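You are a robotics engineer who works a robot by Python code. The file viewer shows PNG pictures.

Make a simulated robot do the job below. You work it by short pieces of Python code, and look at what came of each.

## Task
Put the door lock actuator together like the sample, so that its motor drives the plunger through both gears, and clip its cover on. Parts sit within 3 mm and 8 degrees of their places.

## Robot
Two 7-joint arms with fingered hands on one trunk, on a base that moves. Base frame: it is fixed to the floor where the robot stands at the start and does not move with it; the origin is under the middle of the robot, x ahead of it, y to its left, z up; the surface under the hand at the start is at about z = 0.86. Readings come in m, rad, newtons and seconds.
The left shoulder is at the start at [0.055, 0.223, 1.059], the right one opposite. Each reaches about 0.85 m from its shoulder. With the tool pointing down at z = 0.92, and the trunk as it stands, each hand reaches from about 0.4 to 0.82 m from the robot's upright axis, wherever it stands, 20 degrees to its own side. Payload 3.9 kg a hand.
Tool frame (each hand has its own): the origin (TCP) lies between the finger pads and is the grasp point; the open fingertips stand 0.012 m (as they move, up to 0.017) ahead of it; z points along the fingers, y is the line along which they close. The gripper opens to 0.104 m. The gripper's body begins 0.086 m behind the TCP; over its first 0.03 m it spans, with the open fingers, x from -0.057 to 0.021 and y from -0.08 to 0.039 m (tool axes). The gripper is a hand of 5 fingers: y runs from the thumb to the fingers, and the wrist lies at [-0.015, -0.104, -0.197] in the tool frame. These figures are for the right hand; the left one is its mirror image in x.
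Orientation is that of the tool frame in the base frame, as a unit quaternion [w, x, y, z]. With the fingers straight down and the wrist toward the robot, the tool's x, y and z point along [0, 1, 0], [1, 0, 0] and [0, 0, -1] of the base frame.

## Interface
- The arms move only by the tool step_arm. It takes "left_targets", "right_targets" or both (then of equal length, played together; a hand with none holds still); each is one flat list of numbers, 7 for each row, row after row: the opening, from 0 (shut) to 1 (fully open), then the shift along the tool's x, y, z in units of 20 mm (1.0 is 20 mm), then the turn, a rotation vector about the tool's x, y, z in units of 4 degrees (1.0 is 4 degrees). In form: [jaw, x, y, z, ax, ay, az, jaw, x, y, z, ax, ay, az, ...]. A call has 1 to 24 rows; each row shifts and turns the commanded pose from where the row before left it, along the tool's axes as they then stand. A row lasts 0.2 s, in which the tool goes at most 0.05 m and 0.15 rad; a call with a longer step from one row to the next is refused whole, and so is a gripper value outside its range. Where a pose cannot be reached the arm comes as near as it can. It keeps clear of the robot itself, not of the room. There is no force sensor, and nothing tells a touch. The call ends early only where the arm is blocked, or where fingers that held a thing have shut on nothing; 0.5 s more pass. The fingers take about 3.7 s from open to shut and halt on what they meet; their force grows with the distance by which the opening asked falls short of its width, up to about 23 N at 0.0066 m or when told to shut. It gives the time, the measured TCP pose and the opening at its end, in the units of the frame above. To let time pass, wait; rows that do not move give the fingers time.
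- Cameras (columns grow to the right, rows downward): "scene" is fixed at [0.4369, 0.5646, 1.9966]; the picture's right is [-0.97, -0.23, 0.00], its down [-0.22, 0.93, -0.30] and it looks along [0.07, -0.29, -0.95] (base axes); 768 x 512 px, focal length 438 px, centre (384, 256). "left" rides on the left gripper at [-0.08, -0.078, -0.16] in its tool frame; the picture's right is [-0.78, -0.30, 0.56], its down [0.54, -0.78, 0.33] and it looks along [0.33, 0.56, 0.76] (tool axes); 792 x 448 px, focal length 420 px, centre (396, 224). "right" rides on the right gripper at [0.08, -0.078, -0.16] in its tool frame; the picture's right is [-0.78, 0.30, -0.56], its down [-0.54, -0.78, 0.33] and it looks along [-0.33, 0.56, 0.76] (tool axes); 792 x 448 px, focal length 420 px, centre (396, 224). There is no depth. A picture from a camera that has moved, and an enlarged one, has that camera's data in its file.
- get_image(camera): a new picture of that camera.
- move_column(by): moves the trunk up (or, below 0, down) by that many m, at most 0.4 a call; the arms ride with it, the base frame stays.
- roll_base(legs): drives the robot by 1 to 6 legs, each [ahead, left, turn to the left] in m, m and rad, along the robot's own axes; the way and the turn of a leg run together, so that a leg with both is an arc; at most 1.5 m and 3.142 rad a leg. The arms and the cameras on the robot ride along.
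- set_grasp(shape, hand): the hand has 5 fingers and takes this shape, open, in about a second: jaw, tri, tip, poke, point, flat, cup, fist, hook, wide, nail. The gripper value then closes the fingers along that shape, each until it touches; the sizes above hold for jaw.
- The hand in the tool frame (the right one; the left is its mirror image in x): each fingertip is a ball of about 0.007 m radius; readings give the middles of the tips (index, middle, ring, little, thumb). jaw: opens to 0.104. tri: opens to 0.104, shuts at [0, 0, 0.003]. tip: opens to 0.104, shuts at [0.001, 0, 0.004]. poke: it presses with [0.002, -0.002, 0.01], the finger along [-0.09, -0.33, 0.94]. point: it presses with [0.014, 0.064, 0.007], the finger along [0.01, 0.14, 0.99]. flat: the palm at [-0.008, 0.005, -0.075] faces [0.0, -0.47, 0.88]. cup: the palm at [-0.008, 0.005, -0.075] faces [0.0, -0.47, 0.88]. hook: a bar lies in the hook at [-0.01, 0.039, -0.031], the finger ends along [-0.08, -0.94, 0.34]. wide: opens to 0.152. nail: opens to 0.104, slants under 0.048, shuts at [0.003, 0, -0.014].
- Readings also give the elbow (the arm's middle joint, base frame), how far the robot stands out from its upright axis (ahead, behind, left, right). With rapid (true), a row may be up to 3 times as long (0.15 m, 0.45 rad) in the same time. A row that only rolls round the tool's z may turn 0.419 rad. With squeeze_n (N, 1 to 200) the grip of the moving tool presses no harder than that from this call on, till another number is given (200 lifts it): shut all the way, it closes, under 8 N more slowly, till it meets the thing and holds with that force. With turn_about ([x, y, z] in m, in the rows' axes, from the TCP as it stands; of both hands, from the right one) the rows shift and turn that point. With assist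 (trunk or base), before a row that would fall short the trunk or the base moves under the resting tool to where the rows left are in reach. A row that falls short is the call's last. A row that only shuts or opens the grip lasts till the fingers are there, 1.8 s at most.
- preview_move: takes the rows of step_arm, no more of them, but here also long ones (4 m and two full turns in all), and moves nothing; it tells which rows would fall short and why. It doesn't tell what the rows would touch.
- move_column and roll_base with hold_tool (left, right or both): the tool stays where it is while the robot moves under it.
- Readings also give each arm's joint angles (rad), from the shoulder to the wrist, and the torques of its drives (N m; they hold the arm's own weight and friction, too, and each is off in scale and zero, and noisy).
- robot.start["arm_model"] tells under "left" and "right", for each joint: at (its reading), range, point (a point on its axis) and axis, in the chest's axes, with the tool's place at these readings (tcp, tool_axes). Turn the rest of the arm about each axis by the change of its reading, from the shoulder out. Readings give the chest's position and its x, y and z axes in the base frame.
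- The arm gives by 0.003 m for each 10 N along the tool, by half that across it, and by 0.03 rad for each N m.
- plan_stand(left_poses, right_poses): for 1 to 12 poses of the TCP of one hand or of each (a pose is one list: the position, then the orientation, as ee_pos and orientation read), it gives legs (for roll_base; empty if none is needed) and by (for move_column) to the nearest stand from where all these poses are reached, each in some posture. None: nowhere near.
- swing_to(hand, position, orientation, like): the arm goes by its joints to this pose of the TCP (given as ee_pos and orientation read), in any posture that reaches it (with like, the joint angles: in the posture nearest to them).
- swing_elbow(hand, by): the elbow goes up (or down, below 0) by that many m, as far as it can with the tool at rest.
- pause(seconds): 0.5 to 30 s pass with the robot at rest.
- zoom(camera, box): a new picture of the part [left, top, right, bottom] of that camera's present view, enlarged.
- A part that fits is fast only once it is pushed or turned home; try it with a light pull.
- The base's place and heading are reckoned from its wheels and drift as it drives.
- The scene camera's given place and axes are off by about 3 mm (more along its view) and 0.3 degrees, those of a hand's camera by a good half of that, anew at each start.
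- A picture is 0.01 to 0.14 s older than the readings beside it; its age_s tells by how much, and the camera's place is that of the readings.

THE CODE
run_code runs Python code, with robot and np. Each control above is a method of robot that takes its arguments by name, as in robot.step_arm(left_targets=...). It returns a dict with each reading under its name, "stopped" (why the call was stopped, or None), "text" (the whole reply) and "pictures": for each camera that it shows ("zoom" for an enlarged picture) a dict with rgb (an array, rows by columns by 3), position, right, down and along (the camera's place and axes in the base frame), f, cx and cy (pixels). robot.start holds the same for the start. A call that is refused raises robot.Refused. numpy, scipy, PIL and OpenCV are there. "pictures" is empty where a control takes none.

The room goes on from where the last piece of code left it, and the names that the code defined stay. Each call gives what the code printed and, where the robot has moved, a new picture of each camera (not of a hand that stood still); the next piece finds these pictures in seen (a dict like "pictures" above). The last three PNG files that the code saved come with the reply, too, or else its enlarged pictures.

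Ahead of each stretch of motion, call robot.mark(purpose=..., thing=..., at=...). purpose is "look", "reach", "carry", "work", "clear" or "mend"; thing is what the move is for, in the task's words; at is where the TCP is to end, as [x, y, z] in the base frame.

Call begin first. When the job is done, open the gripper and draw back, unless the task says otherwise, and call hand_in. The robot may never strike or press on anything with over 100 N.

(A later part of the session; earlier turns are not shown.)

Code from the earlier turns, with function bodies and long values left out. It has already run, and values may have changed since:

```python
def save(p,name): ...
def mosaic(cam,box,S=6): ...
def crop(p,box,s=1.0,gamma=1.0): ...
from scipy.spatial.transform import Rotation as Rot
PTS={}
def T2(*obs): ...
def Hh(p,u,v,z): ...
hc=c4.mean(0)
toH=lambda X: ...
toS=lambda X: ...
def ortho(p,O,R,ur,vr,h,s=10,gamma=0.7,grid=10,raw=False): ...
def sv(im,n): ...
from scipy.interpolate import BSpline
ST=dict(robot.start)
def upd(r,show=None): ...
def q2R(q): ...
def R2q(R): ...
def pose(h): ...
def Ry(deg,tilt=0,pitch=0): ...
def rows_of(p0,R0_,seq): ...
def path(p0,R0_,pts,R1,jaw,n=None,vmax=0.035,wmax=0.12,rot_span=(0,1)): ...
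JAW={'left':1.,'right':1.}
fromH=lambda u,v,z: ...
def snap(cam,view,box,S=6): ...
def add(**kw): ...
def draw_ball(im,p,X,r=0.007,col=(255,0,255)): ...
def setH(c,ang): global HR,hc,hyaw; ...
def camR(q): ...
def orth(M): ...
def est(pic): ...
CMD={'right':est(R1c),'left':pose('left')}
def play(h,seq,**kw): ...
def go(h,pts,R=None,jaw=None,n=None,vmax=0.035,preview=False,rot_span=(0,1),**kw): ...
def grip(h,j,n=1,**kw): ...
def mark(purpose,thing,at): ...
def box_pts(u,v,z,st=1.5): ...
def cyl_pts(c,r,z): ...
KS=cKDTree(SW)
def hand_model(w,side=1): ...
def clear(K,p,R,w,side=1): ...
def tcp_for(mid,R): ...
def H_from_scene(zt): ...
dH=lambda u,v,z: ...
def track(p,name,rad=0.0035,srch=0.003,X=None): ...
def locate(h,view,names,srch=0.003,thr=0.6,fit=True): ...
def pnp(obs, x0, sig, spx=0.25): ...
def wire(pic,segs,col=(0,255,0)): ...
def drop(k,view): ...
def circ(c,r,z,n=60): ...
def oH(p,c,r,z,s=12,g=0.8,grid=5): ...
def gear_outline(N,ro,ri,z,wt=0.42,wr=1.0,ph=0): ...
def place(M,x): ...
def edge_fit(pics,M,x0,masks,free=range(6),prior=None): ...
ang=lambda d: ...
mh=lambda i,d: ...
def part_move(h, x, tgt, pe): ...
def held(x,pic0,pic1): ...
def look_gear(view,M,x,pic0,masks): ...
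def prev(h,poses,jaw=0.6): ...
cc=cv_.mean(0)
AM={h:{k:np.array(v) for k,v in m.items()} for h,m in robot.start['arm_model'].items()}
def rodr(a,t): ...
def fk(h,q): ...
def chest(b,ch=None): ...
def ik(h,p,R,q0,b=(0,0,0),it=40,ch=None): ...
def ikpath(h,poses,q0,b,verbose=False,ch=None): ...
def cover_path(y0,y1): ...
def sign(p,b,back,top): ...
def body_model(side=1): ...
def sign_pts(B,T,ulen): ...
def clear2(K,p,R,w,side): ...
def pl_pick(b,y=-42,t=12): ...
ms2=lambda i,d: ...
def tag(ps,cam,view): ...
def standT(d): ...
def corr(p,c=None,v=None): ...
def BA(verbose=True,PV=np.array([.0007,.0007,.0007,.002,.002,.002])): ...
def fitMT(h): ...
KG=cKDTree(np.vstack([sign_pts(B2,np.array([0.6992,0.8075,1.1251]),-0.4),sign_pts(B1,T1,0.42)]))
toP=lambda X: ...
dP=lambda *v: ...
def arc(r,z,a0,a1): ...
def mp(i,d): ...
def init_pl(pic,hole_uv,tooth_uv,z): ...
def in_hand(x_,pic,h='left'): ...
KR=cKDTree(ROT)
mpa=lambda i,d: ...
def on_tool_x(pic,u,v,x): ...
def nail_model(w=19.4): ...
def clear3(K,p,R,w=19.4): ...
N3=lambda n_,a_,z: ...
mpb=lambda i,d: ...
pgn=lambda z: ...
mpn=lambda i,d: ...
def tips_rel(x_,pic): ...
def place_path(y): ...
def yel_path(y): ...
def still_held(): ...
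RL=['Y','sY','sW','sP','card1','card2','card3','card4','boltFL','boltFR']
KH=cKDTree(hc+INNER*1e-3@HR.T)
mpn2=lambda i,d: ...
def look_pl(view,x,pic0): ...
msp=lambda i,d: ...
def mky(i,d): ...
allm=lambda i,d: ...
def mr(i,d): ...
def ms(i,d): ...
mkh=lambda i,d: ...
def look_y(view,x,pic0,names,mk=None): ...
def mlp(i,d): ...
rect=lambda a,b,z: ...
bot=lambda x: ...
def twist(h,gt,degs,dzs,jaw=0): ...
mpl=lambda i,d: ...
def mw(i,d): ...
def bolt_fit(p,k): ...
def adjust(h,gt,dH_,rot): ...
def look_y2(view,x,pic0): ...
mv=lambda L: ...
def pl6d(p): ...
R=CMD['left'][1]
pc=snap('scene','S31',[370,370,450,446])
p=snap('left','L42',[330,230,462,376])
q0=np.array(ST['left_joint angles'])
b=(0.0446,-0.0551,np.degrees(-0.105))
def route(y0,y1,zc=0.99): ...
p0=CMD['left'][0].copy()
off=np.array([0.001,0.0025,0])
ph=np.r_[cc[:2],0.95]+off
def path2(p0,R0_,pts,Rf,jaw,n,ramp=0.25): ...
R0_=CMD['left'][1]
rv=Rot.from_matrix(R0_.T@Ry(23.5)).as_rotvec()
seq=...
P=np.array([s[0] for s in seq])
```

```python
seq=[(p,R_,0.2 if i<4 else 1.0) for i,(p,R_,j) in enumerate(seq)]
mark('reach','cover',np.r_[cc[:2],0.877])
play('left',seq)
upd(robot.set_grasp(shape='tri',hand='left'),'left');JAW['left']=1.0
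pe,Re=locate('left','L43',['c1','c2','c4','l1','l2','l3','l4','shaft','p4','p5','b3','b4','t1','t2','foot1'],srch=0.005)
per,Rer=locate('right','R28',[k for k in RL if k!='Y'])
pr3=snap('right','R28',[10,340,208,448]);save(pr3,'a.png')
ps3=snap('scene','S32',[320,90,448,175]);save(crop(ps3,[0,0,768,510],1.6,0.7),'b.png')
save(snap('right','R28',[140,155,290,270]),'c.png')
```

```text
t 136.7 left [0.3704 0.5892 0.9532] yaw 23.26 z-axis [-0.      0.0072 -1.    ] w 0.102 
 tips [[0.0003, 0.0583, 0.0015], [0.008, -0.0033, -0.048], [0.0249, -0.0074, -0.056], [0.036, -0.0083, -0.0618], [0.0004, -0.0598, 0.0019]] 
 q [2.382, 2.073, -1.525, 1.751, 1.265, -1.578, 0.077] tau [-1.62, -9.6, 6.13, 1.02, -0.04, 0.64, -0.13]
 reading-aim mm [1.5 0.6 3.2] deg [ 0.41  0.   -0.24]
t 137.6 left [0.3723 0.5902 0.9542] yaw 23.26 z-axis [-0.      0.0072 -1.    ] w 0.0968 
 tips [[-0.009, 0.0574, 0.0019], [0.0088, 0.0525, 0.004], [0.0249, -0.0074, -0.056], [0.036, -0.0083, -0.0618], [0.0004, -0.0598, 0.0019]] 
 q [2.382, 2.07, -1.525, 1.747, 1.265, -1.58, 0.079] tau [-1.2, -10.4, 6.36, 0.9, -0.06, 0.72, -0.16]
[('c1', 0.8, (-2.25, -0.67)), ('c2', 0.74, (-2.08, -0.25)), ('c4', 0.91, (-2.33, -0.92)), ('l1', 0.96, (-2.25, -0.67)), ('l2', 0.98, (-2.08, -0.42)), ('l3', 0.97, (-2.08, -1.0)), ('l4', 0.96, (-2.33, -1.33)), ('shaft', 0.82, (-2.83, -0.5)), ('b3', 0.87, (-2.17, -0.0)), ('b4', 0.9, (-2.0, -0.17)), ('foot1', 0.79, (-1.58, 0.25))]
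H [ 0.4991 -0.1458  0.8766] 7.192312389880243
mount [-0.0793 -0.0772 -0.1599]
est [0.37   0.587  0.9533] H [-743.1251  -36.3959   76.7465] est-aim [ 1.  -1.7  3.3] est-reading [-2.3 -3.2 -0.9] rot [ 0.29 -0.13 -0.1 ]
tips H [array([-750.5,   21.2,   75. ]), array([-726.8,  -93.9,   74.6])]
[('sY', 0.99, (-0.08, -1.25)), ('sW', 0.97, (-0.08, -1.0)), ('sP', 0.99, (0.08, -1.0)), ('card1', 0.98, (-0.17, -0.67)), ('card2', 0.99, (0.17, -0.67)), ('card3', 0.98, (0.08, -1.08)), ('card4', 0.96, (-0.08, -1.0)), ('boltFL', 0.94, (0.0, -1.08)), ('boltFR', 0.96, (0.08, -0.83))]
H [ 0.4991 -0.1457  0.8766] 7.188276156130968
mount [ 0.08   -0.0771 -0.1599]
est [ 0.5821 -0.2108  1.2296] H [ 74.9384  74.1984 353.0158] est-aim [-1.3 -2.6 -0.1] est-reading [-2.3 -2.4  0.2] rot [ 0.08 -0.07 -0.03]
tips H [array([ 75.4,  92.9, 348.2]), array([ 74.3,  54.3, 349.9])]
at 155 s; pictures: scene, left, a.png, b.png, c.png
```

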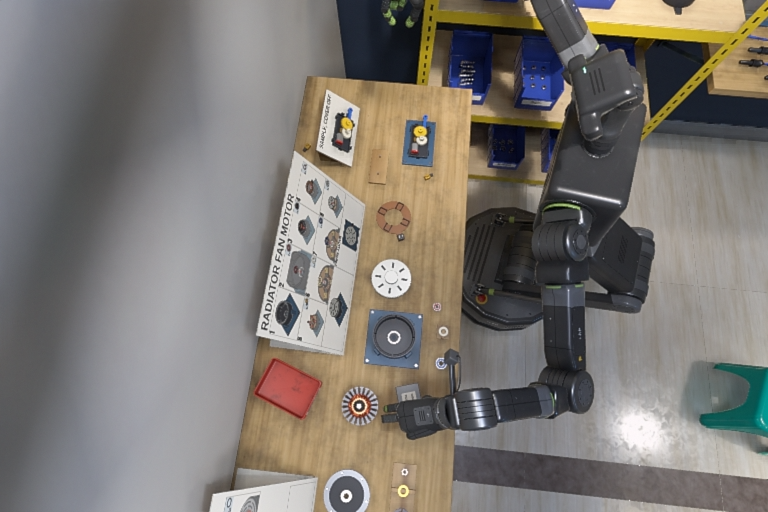

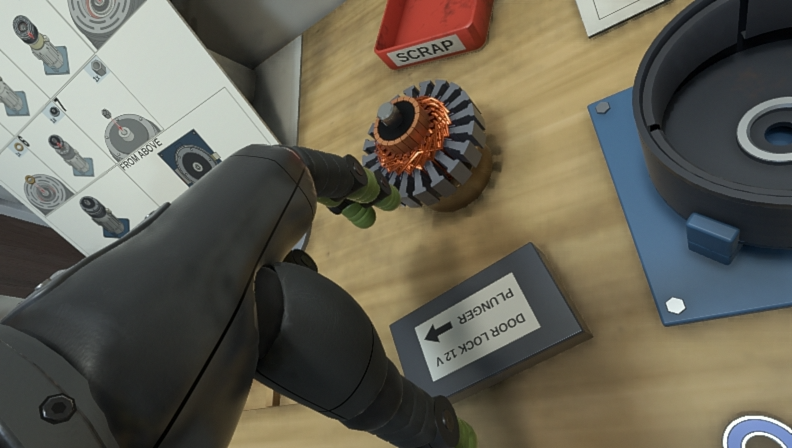

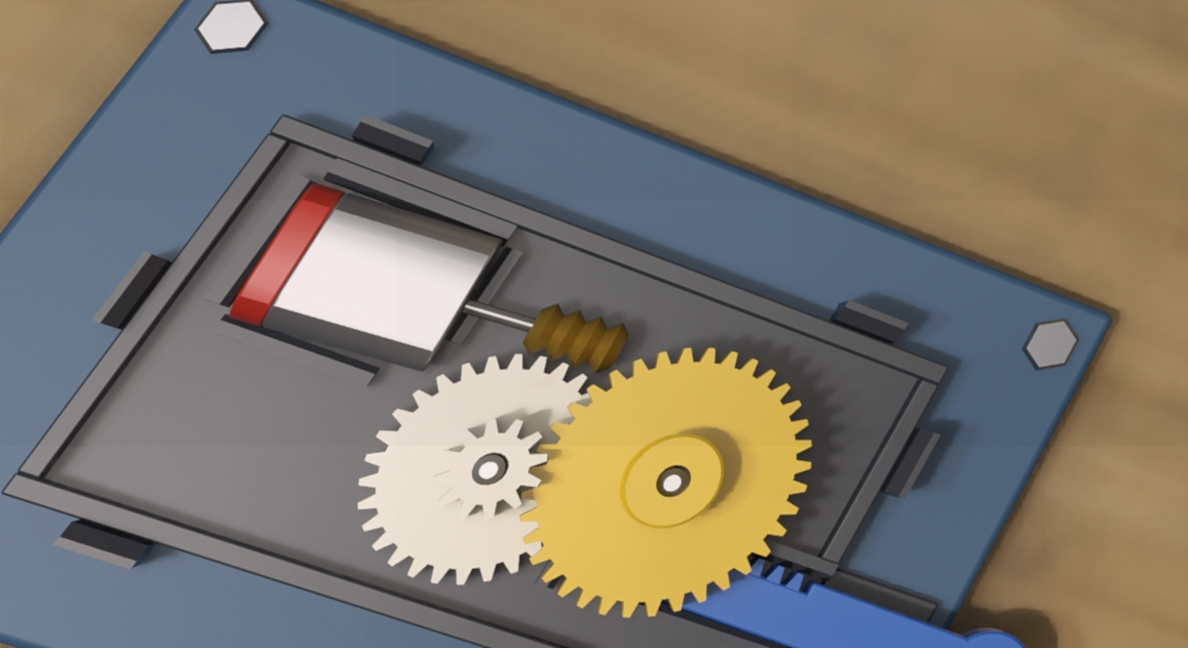

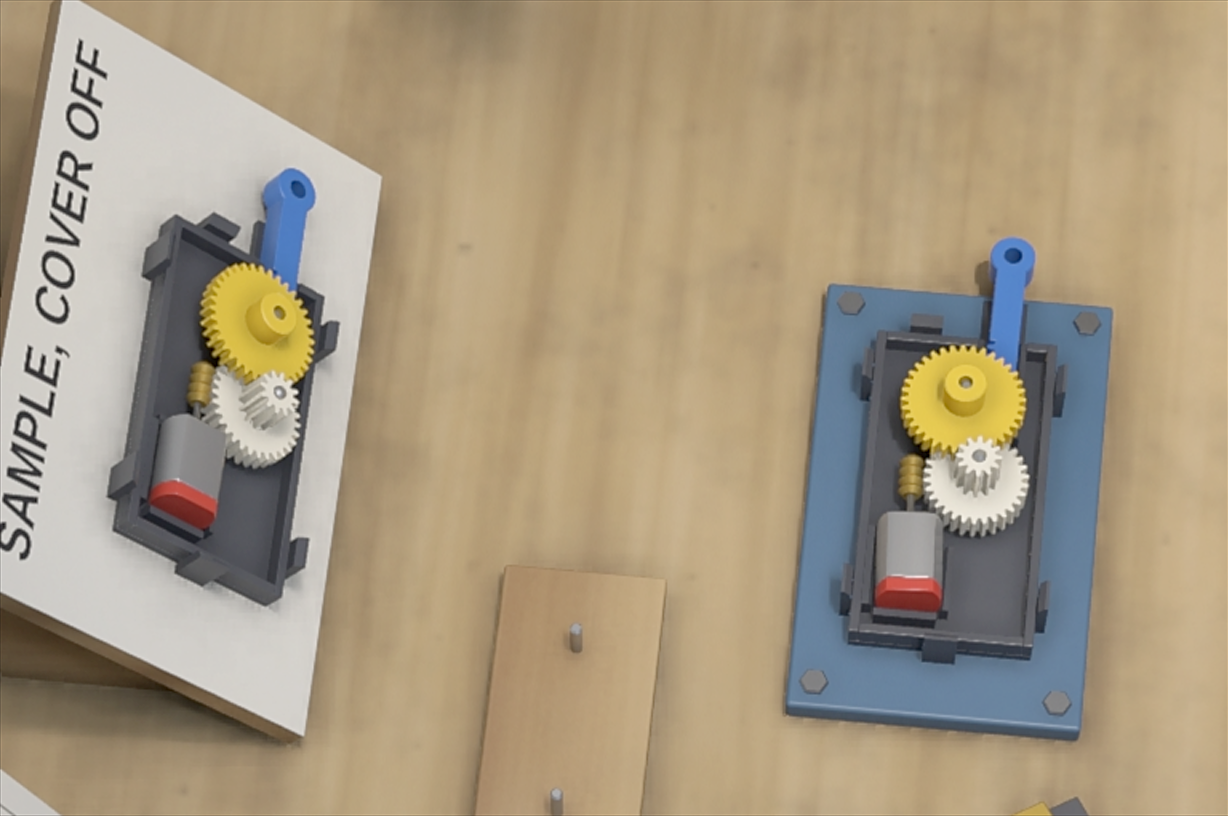

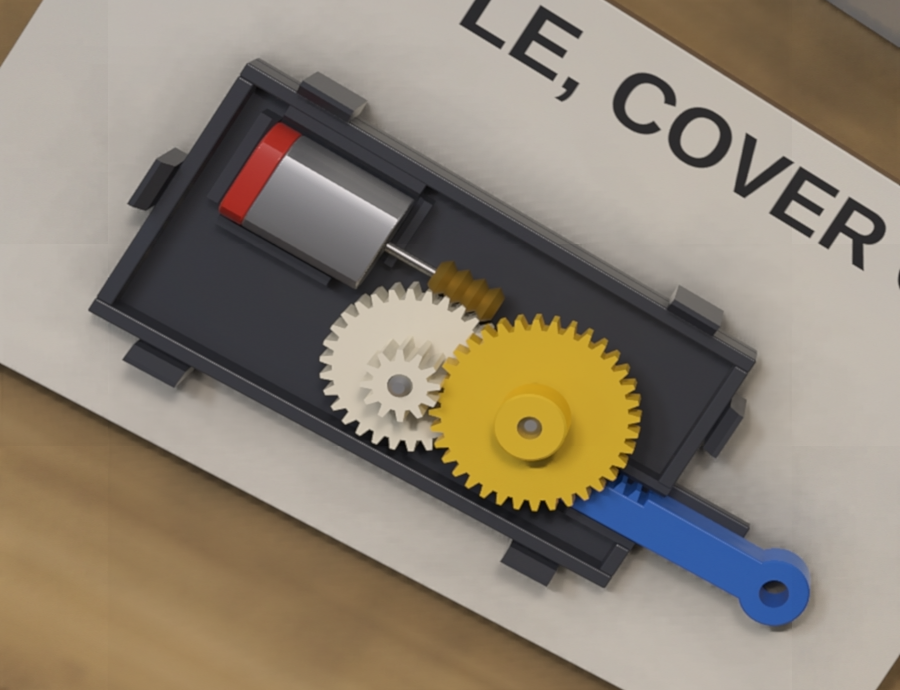

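```python
for k in ['c1','c2','c4','l1','l2','l3','l4']: print(k,PTS[k],toH(PTS[k]))
g=robot.get_image(camera='left');print(g['left_fingertips'] if 'left_fingertips' in g else g.keys())
pcl=snap('left','L43',[380,232,604,412])
cen=(PTS['c2']+PTS['c4'])/2;ax=PTS['c4']-PTS['c1'];a=np.arctan2(ax[1],ax[0]);print(cen,np.degrees(a),np.linalg.norm(ax),np.linalg.norm(PTS['c1']-PTS['c2']))
RC=Rot.from_rotvec([0,0,a]).as_matrix()
sv(np.vstack([ortho(p,cen,RC,(-60,60),(-35,35),0,10,0.7,10) for p in (pc,pcl)]),'a.png')
save(crop(pcl,[0,0,1344,1080],1,0.6),'b.png')
```

```text
c1 [0.4148 0.5487 0.8837] [-699.5072    3.2238    7.1906]
c2 [0.3638 0.5271 0.883 ] [-684.4041  -50.0485    6.4131]
c4 [0.3732 0.6454 0.8838] [-800.6239  -25.9612    7.2228]
l1 [0.3981 0.5609 0.8849] [-713.6881  -11.8208    8.3304]
l2 [0.3669 0.5475 0.8845] [-704.2721  -44.4466    7.8971]
l3 [0.3391 0.6117 0.8847] [-771.4704  -64.0109    8.1027]
l4 [0.3703 0.625  0.8851] [-780.8046  -31.3884    8.5499]
dict_keys(['stopped', 'text', 'taken', 'pictures'])
[0.3685 0.5862 0.8834] 113.28784657878207 0.10524423440736758 0.05537730591283258
at 160 s; pictures: a.png, b.png
```

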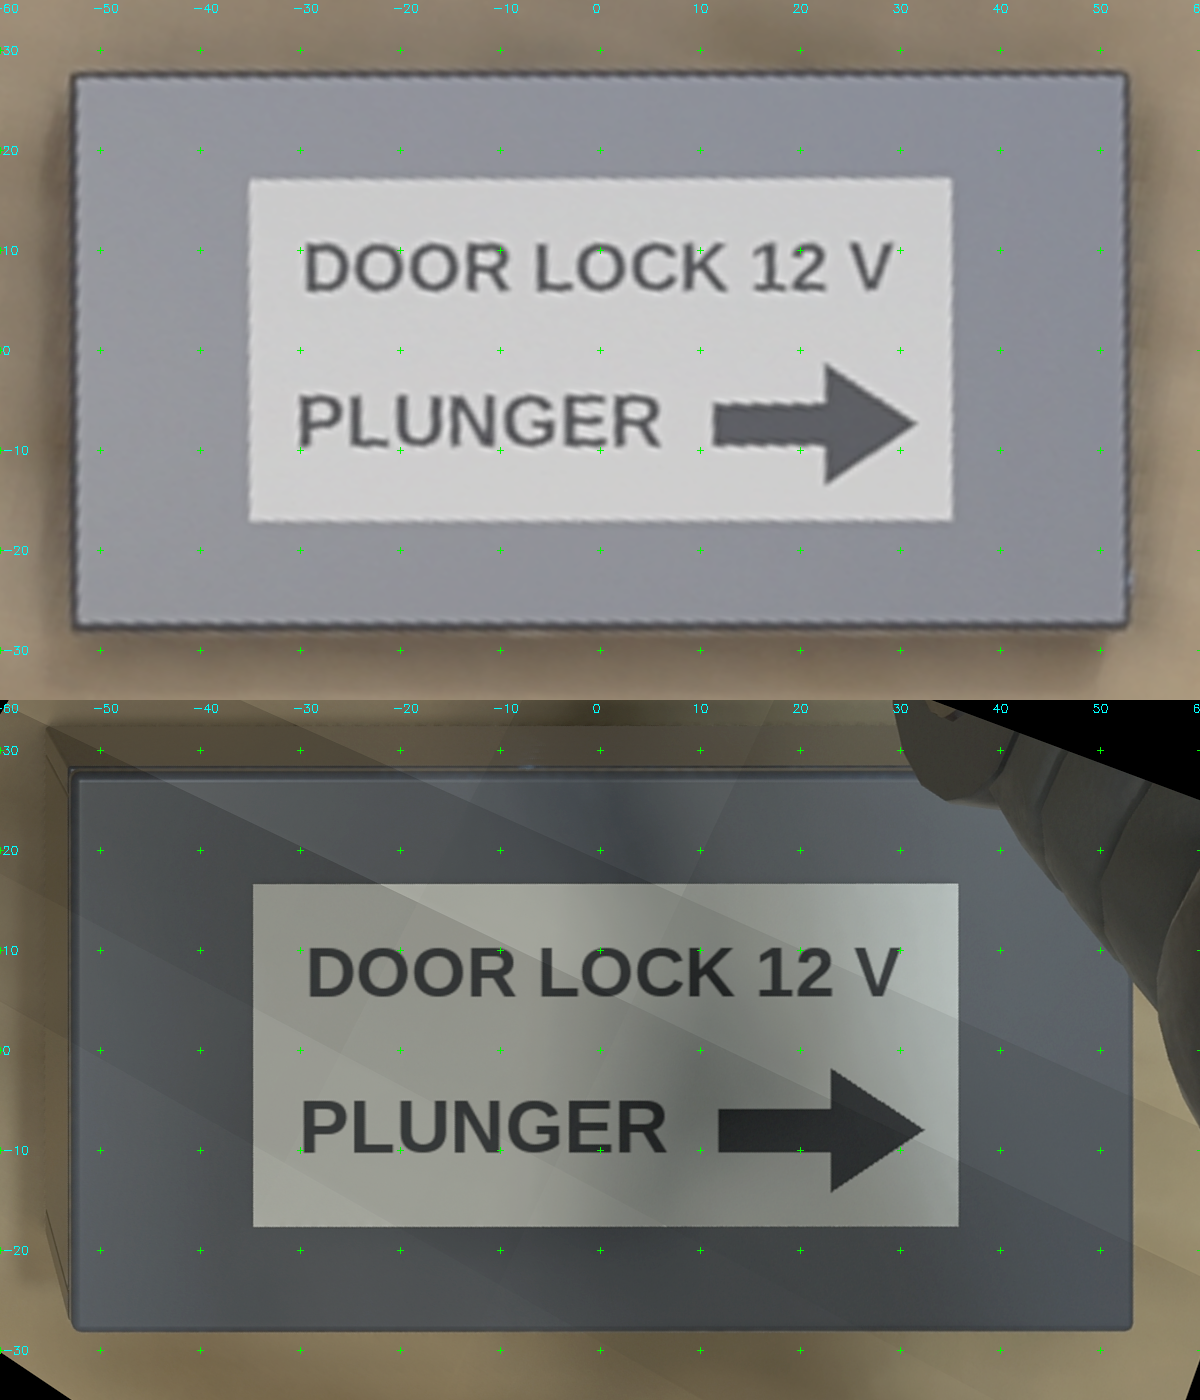

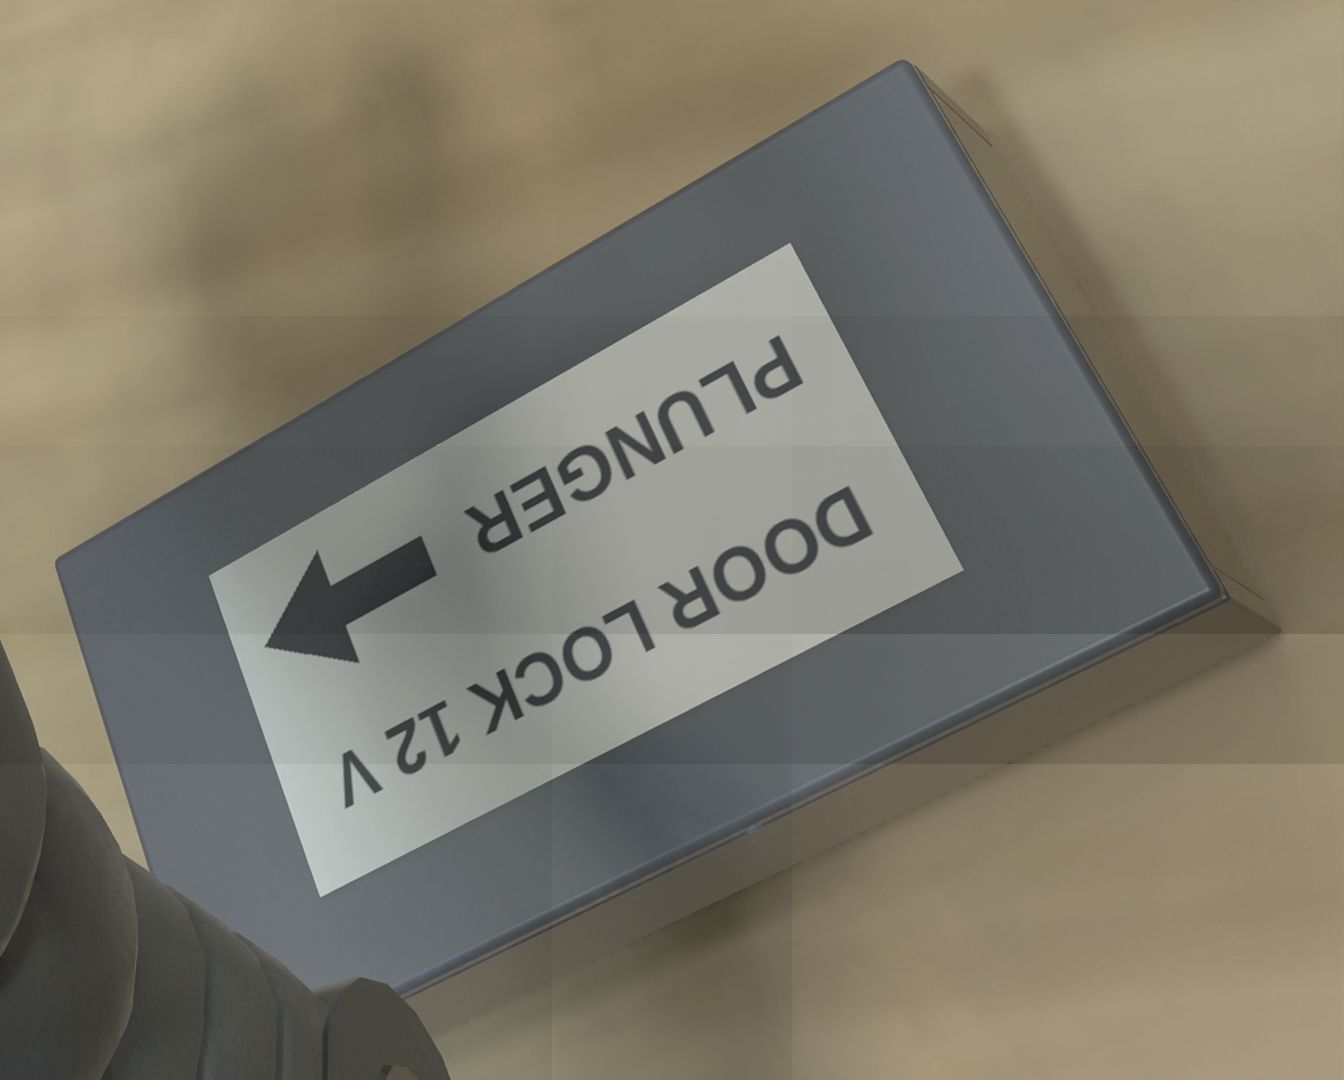

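```python
Rg=Ry(np.degrees(a)-90+0.1)
pg=np.r_[cen[:2],0.8762]-Rg@np.array([0,-0.0005,0])+np.array([-0.0005,0.0017,0])
print(pg)
mark('reach','cover',pg)
go('left',[pg+[0,0,0.03],pg],Rg,0.72,n=7)
pe,Re=locate('left','L44',['c1','c2','c4','l1','l2','l3','l4','shaft','p4','p5','b3','b4'],srch=0.004)
print('cover in tool',Re.T@(cen-pe)*1e3)
```

```text
[0.3685 0.5881 0.8762]
t 161.9 left [0.3719 0.5892 0.8797] yaw 23.26 z-axis [-0.      0.0072 -1.    ] w 0.0746 
 tips [[-0.0098, 0.0459, 0.0041], [0.0094, 0.0448, 0.0039], [0.0249, -0.0074, -0.056], [0.036, -0.0083, -0.0618], [-0.001, -0.0451, 0.0031]] 
 q [2.41, 2.19, -1.721, 1.791, 1.213, -1.401, 0.059] tau [-1.71, -10.44, 6.97, 1.14, 0.0, 0.65, -0.19]
 reading-aim mm [3.4 1.1 3.5] deg [ 0.41  0.   -0.13]
[('c1', 0.95, (0.17, -1.75)), ('c2', 0.88, (0.08, -1.58)), ('c4', 0.21, (-4.0, -2.75)), ('l1', 0.99, (0.08, -1.75)), ('l2', 0.98, (0.17, -1.58)), ('l3', 0.23, (3.42, -0.08)), ('l4', 0.24, (0.92, 1.67)), ('shaft', 0.73, (0.25, -1.5)), ('b3', 0.92, (0.08, -1.58)), ('b4', 0.89, (0.25, -1.58))]
H [ 0.4993 -0.1457  0.8765] 7.1925901951352245
mount [-0.0794 -0.0769 -0.1598]
est [0.3695 0.5868 0.8795] H [-742.9742  -37.0409    2.9425] est-aim [ 1.1 -1.3  3.3] est-reading [-2.4 -2.4 -0.2] rot [ 0.37 -0.16 -0.  ]
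tips H [array([-746.4,    9.8,   -1. ]), array([-729.5,  -80.1,   -0.4])]
cover in tool [-0.1445 -1.1586 -3.9023]
at 162 s; pictures: scene, left, 940_zoom.png, 941_zoom.png, 942_zoom.png
```

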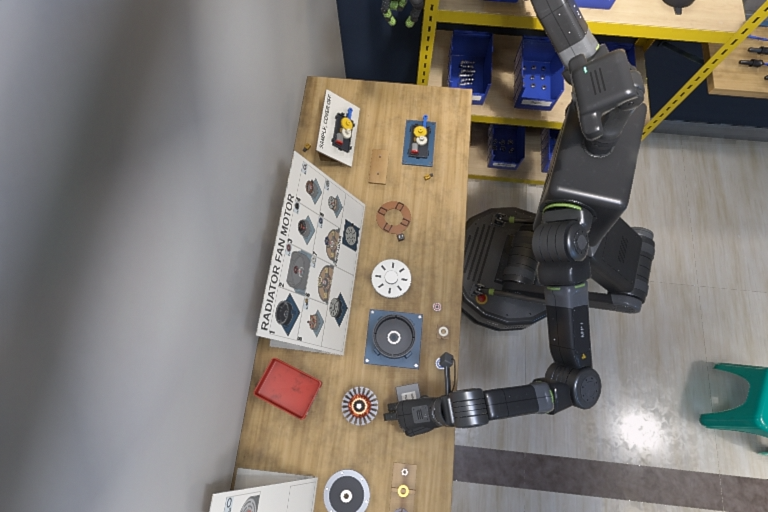

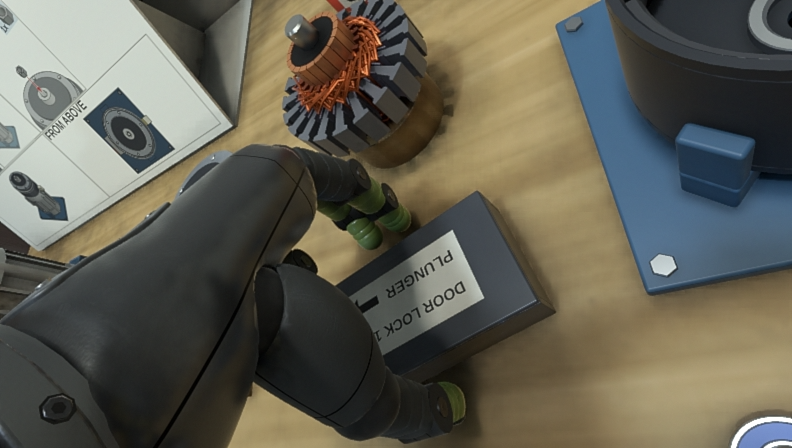

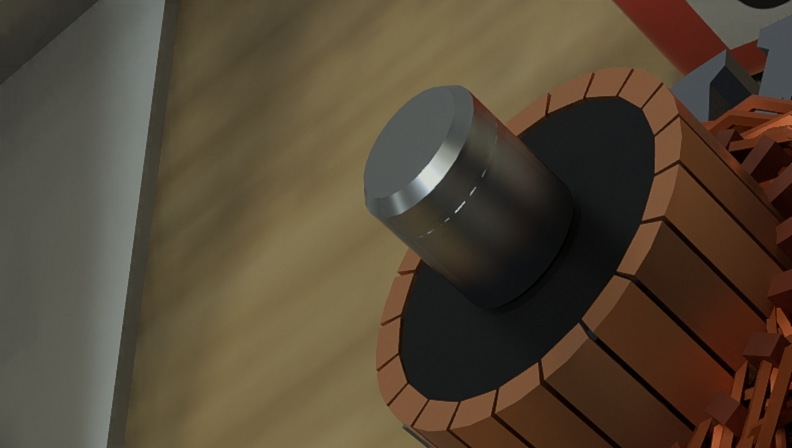

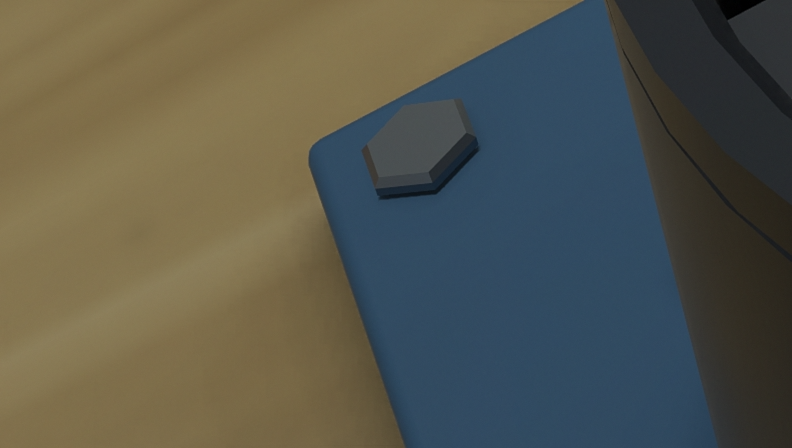

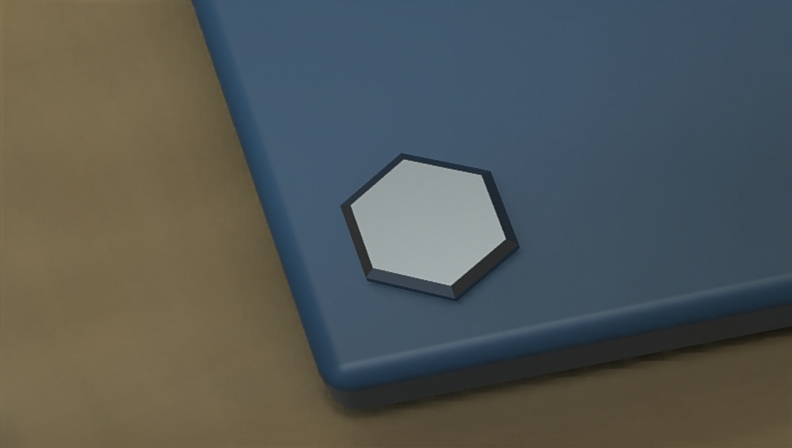

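```python
p0=CMD['left'][0].copy();R=CMD['left'][1]
pn=p0+[0,0,-0.004]+R@np.array([0,-0.001,0])
play('left',[(0.5*(p0+pn),R,0.68),(pn,R,0.62),(pn,R,0),(pn,R,0)],squeeze_n=15)
pe,Re=locate('left','L45',['shaft','p4','p5','b3','b4'],srch=0.004)
rectM=lambda a_,b_,z:np.array([(-a_,-b_,z),(a_,-b_,z),(a_,b_,z),(-a_,b_,z),(-a_,-b_,z)],float)
CM=[rectM(35,17,0),np.array([(11.3,-5.3,0),(22.5,-5.3,0),(22.5,-1.3,0),(31.7,-7.4,0),(22.5,-13.6,0),(22.5,-9.6,0),(11.3,-9.6,0),(11.3,-5.3,0)]),rectM(52.9,27.9,-1.0)]
CB=rectM(53,28,-25)
def yawvec(deg): return [0,0,deg]
xC=np.r_[toH(np.r_[cen[:2],0.8848]),0,0,(np.degrees(a)-(hyaw-90)+180)%360-180];print(xC)
pcl2=snap('left','L45',[330,180,560,400]);pcs=snap('scene','S33',[370,370,450,446])
mcl=lambda i,d:(d[:,0]<(15 if i<2 else 5))&((i<2)|(d[:,1]<-27))
mcs=lambda i,d:(d[:,0]<-22)&(i==0)
xC0=edge_fit([pcl,pc],CM,xC,[lambda i,d:np.ones(len(d),bool)&(i<2)]*2)
xC1=edge_fit([pcl2,pcs],CM,xC0,[mcl,mcs])
print('cover in tool',Re.T@(fromH(*xC1[:3])-pe)*1e3)
q=crop(pcl2,[0,0,1380,1320],0.8,0.6);wire(q,place(CM+[CB],xC1));save(q,'a.png')
q=crop(pcs,[0,0,480,456],2,0.6);wire(q,place(CM,xC1));save(q,'b.png')
```

```text
t 164.4 left [0.3713 0.5894 0.8766] yaw 23.26 z-axis [-0.      0.0072 -1.    ] w 0.0498 
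 tips [[-0.0086, 0.0323, 0.0045], [0.008, 0.0335, 0.0039], [0.0246, -0.0073, -0.0628], [0.0358, -0.0067, -0.0685], [-0.0001, -0.032, 0.0031]] 
 q [2.409, 2.197, -1.73, 1.796, 1.21, -1.391, 0.059] tau [-1.59, -9.94, 6.79, 1.35, -0.03, 0.7, -0.2]
 reading-aim mm [3.8 1.7 4.4] deg [ 0.41  0.   -0.13]
[('shaft', 0.97, (0.58, -0.42)), ('b3', 0.92, (0.17, -0.83)), ('b4', 0.94, (-0.08, -0.75))]
H [ 0.4994 -0.1456  0.8765] 7.197284252677605
mount [-0.0794 -0.0768 -0.1597]
est [0.3689 0.5861 0.8755] H [-742.2845  -37.7772   -1.0439] est-aim [ 1.4 -1.7  3.3] est-reading [-2.4 -3.3 -1.1] rot [ 0.28 -0.14 -0.03]
tips H [array([-743. ,   -4.3,   -5.4]), array([-733.3,  -68.5,   -4.3])]
[-742.49    -38.146     8.2747    0.        0.     -163.9094]
fit [-741.92  -37.96    8.27    0.03    0.19 -163.89] 1.974
fit [-742.09  -36.73    8.14    0.29    0.09 -163.84] 1.66
cover in tool [-0.4441  0.9953 -9.1773]
at 164 s; pictures: scene, left, a.png, b.png
```

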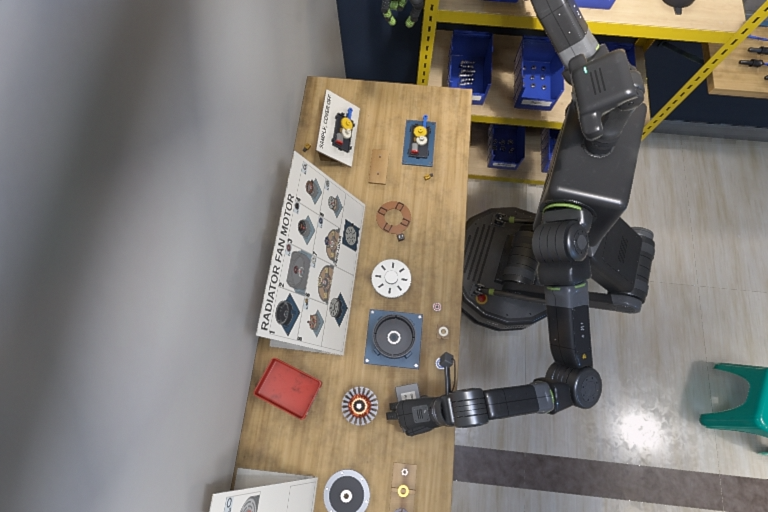

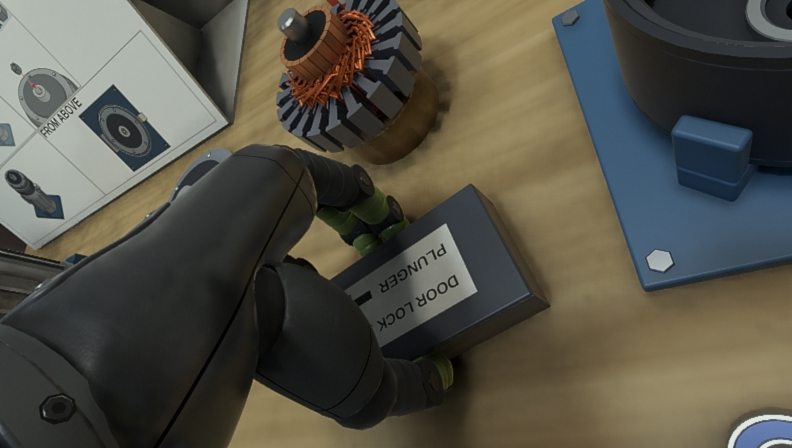

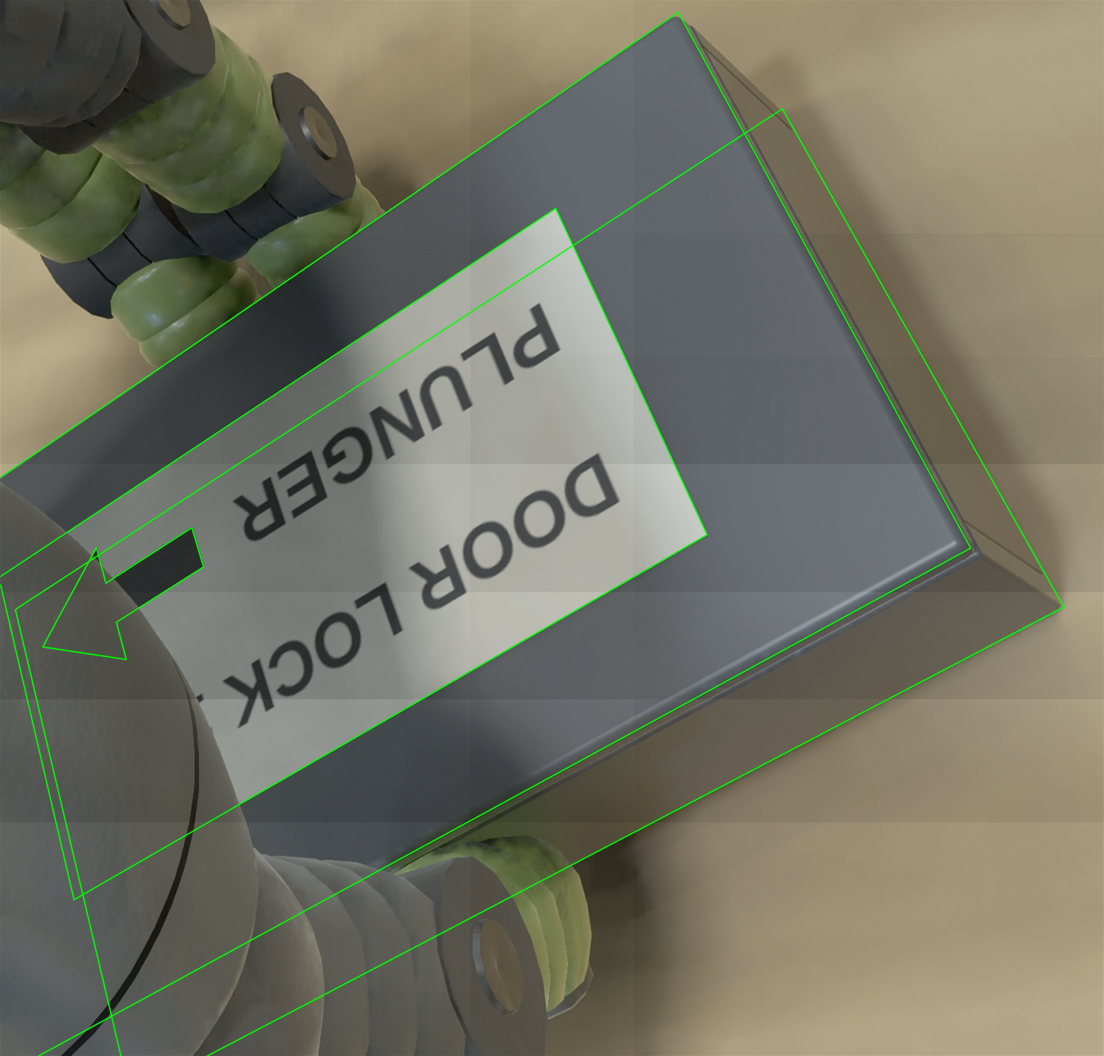

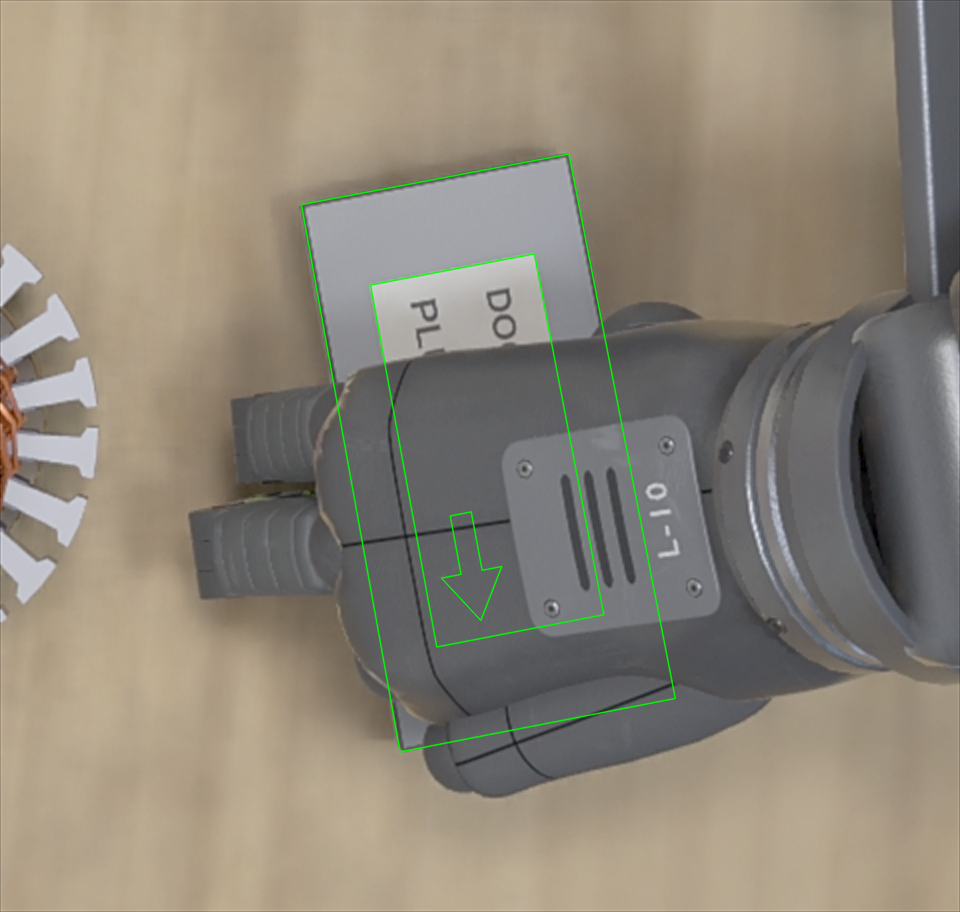

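```python
mark('carry','cover',hc+[0,0,0.016])
p0=CMD['left'][0].copy();R=CMD['left'][1]
go('left',[p0+[0,0,0.045]],n=4)
pe,Re=locate('left','L46',['shaft','b3','b4','foot1'],srch=0.004)
pcl3=snap('left','L46',[330,180,560,400])
x0=held(xC1,pcl2,pcl3);print(x0);xC2=edge_fit([pcl3],CM,x0,[mcl])
print('cover in tool',Re.T@(fromH(*xC2[:3])-pe)*1e3)
p0,R0_=CMD['left']
y0=np.degrees(np.arctan2(R0_[1,1],R0_[0,1]));y1=y0-(360+xC2[5]);print(y0,y1)
ph=fromH(0,0,25+30)-Ry(y1)@np.array([-0.00044,0.001,-0.0092])+np.array([0.0003,0.0015,0])
def Rf(s): 
    t=np.clip((s-0.02)/0.95,0,1);return Ry(y0+(y1-y0)*t)
seq=path2(p0,R0_,[np.array([0.368,0.585,0.985]),np.array([0.40,0.42,1.0]),np.array([0.45,0.15,0.99]),np.r_[ph[:2]+[-0.004,0.02],0.965],ph],Rf,0,24,0.22)
P=np.array([s[0] for s in seq]);print(np.linalg.norm(np.diff(np.vstack([p0,P]),axis=0),axis=1).round(3));print(P)
def clearC(K,p,R):
    M=np.vstack([hand_model(52,-1),body_model(-1),[(x*1e-3,y*1e-3,0.016,0) for x in np.linspace(-53,53,9) for y in (-28,0,28)]]);d,i=K.query(p+M[:,:3]@R.T);return round(float((d-M[:,3]).min())*1e3)
for K in (KH,KG,KR,KS): print([clearC(K,p,R_) for p,R_,j in seq])
print(clearC(KS,ph-[0,0,0.03],Ry(y1)),clearC(KG,ph-[0,0,0.03],Ry(y1)))
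print(robot.preview_move(left_targets=rows_of(p0,R0_,seq))['text'][:400])
```

```text
t 165.6 left [0.3731 0.589  0.9202] yaw 23.26 z-axis [-0.      0.0072 -1.    ] w 0.0498 
 tips [[-0.0086, 0.0323, 0.0045], [0.008, 0.0335, 0.0039], [0.0244, -0.0042, -0.0658], [0.0372, -0.0044, -0.0716], [-0.0001, -0.032, 0.0031]] 
 q [2.412, 2.131, -1.623, 1.777, 1.237, -1.508, 0.07] tau [-1.32, -11.16, 6.28, 1.26, -0.14, 0.71, -0.14]
 reading-aim mm [5.6 1.3 3. ] deg [ 0.41  0.   -0.13]
[('shaft', 0.8, (-1.58, -0.0)), ('b3', 0.93, (-1.17, 0.5)), ('b4', 0.89, (-0.75, 0.33))]
H [ 0.4993 -0.1457  0.8765] 7.202462009662668
mount [-0.0794 -0.0769 -0.1597]
est [0.3689 0.5864 0.9204] H [-742.6595  -37.5821   43.8695] est-aim [ 1.4 -1.3  3.2] est-reading [-4.2 -2.6  0.2] rot [ 0.27 -0.04  0.06]
tips H [array([-743.5,   -4.2,   39.4]), array([-733.6,  -68.3,   40.7])]
[-742.3709  -36.5857   53.1124    0.267    -0.0475 -163.7692]
fit [-742.66  -36.54   52.81    0.75    0.23 -163.75] 0.955
cover in tool [-0.2574  1.0192 -8.9375]
23.38784657878206 -172.86264970958467
[0.004 0.012 0.02  0.028 0.036 0.043 0.043 0.043 0.043 0.043 0.043 0.043
 0.043 0.043 0.043 0.043 0.043 0.043 0.043 0.036 0.028 0.02  0.012 0.004]
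[[ 0.3676  0.5875  0.9212]
 [ 0.3679  0.5858  0.9333]
 [ 0.3692  0.579   0.9522]
 [ 0.3727  0.5608  0.9734]
 [ 0.379   0.5284  0.9882]
 [ 0.387   0.4869  0.9938]
 [ 0.395   0.4449  0.996 ]
 [ 0.403   0.403   0.9969]
 [ 0.4109  0.3609  0.9969]
 [ 0.4187  0.3189  0.9961]
 [ 0.4265  0.2769  0.9947]
 [ 0.4342  0.2349  0.9929]
 [ 0.4418  0.1929  0.9907]
 [ 0.4493  0.1509  0.9882]
 [ 0.4567  0.1089  0.9854]
 [ 0.4641  0.0669  0.9821]
 [ 0.4713  0.0249  0.9786]
 [ 0.4784 -0.017   0.9743]
 [ 0.4855 -0.0586  0.9674]
 [ 0.4915 -0.0933  0.9581]
 [ 0.496  -0.1189  0.947 ]
 [ 0.4989 -0.135   0.9352]
 [ 0.5003 -0.1426  0.9259]
 [ 0.5007 -0.1445  0.9223]]
[602, 604, 612, 612, 578, 535, 492, 453, 415, 380, 345, 303, 264, 223, 177, 134, 99, 78, 61, 48, 35, 24, 14, 10]
[160, 163, 170, 178, 179, 176, 163, 156, 150, 146, 144, 144, 142, 136, 131, 129, 143, 139, 153, 176, 175, 178, 179, 179]
[34, 40, 50, 67, 74, 85, 112, 140, 170, 206, 249, 296, 333, 363, 399, 430, 459, 494, 534, 571, 600, 616, 621, 621]
[626, 629, 622, 605, 575, 538, 503, 471, 438, 401, 366, 323, 282, 247, 221, 199, 176, 167, 163, 165, 157, 152, 149, 148]
142 169
every row is in reach
left fingertips at the last pose, as now bent (base frame): [[0.467, -0.14, 0.917], [0.468, -0.156, 0.917], [0.508, -0.168, 0.987], [0.51, -0.18, 0.992], [0.533, -0.14, 0.918]]
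at 166 s; pictures: scene, left, 969_zoom.png, 970_zoom.png, 971_zoom.png
```

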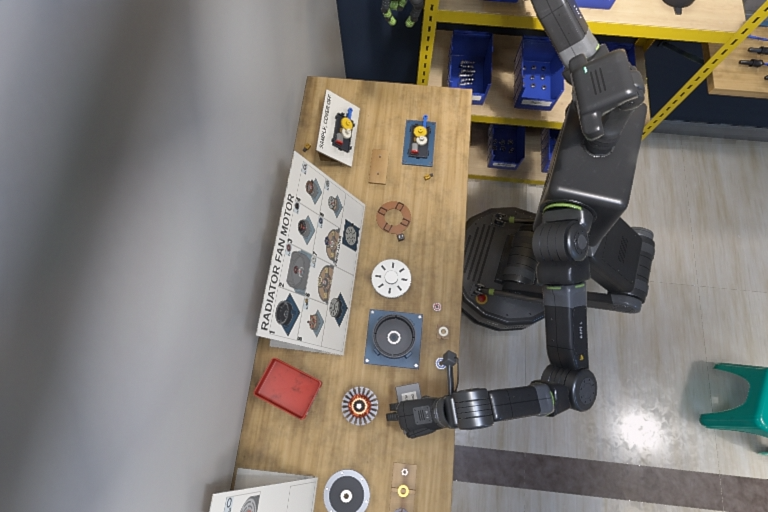

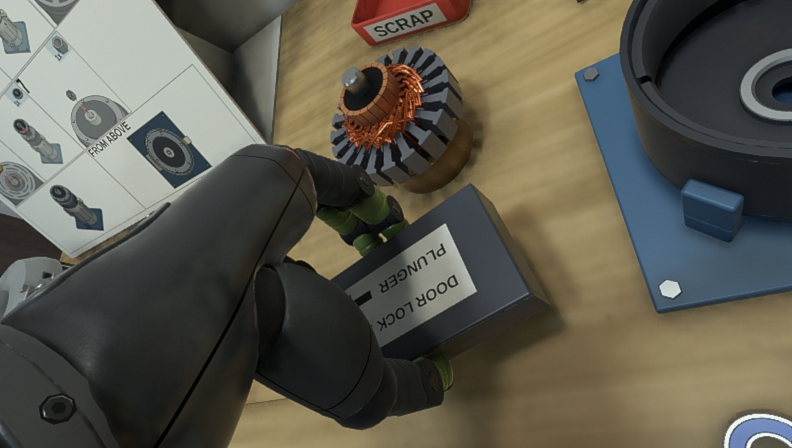

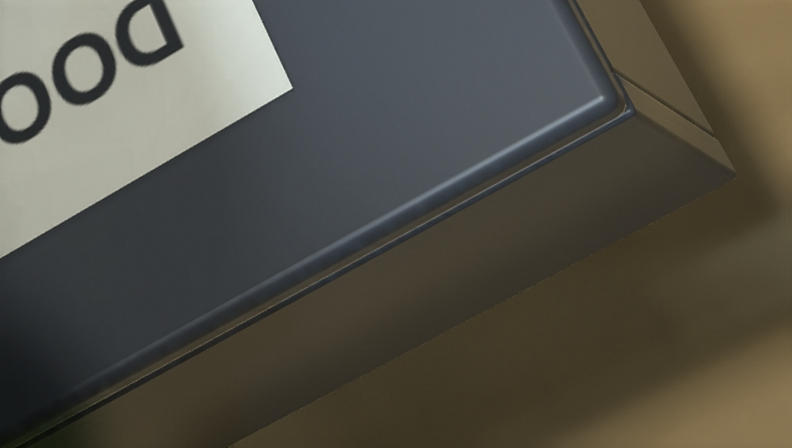

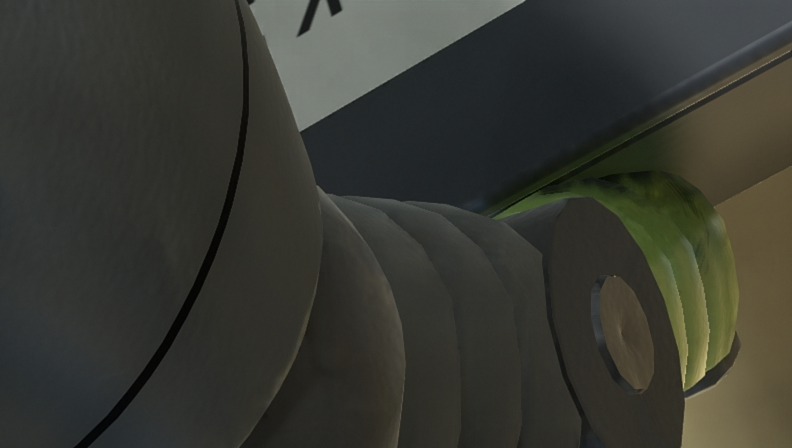

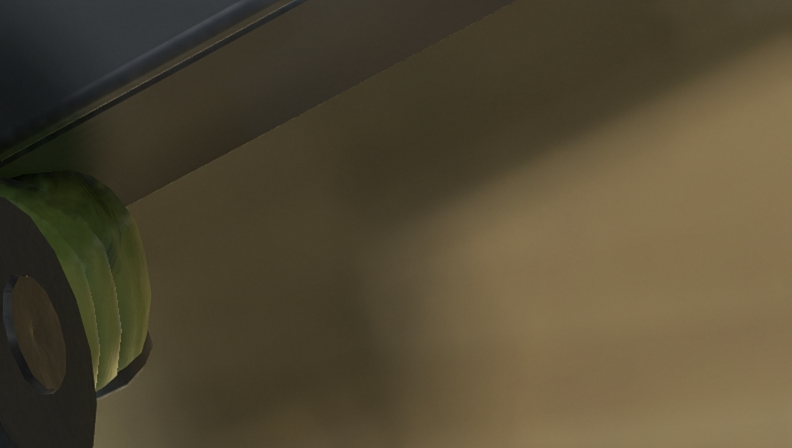

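```python
ph2=ph+[0,0,0.005]
seq=path2(p0,R0_,[np.array([0.368,0.585,0.985]),np.array([0.40,0.42,1.0]),np.array([0.45,0.15,0.99]),np.r_[ph[:2]+[-0.004,0.02],0.968],ph2],Rf,0,24,0.22)
try:
    play('left',seq)
except robot.Refused as e:
    print('refused',e)
    w=np.r_[0.5,np.ones(22),0.5];S=np.cumsum(w)/w.sum()
    seq=[(p,Ry(y0+(y1-y0)*s),0) for (p,_,_),s in zip(seq,S)]
    c=[min(clearC(K,p,R_) for K in(KH,KR,KG)) for p,R_,j in seq];t=robot.preview_move(left_targets=rows_of(p0,R0_,seq))['text'];print(c,t[:80])
    if min(c)>10 and t.startswith('every'): play('left',seq)
```

```text
refused row 5 steps farther than a row can; nothing moved
[33, 39, 50, 59, 68, 86, 113, 137, 149, 147, 145, 144, 144, 138, 133, 129, 105, 81, 65, 51, 40, 29, 19, 15] every row is in reach
left fingertips at the last pose, as now bent (base frame)
t 171.6 left [ 0.5008 -0.1423  0.9259] yaw -173.11 z-axis [ 0.0012  0.0043 -1.    ] w 0.05 
 tips [[-0.0086, 0.0323, 0.0045], [0.0078, 0.032, 0.0043], [0.0244, -0.0042, -0.0658], [0.0372, -0.0044, -0.0716], [-0.0001, -0.032, 0.0031]] 
 q [1.922, 0.016, -1.681, 0.988, 2.396, -1.81, -1.868] tau [17.49, 0.91, 6.1, -1.88, 0.7, -0.23, -0.12]
 reading-aim mm [ 0.1  2.2 -1.4] deg [ 0.25 -0.07 -0.24]
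at 172 s; pictures: scene, left
```

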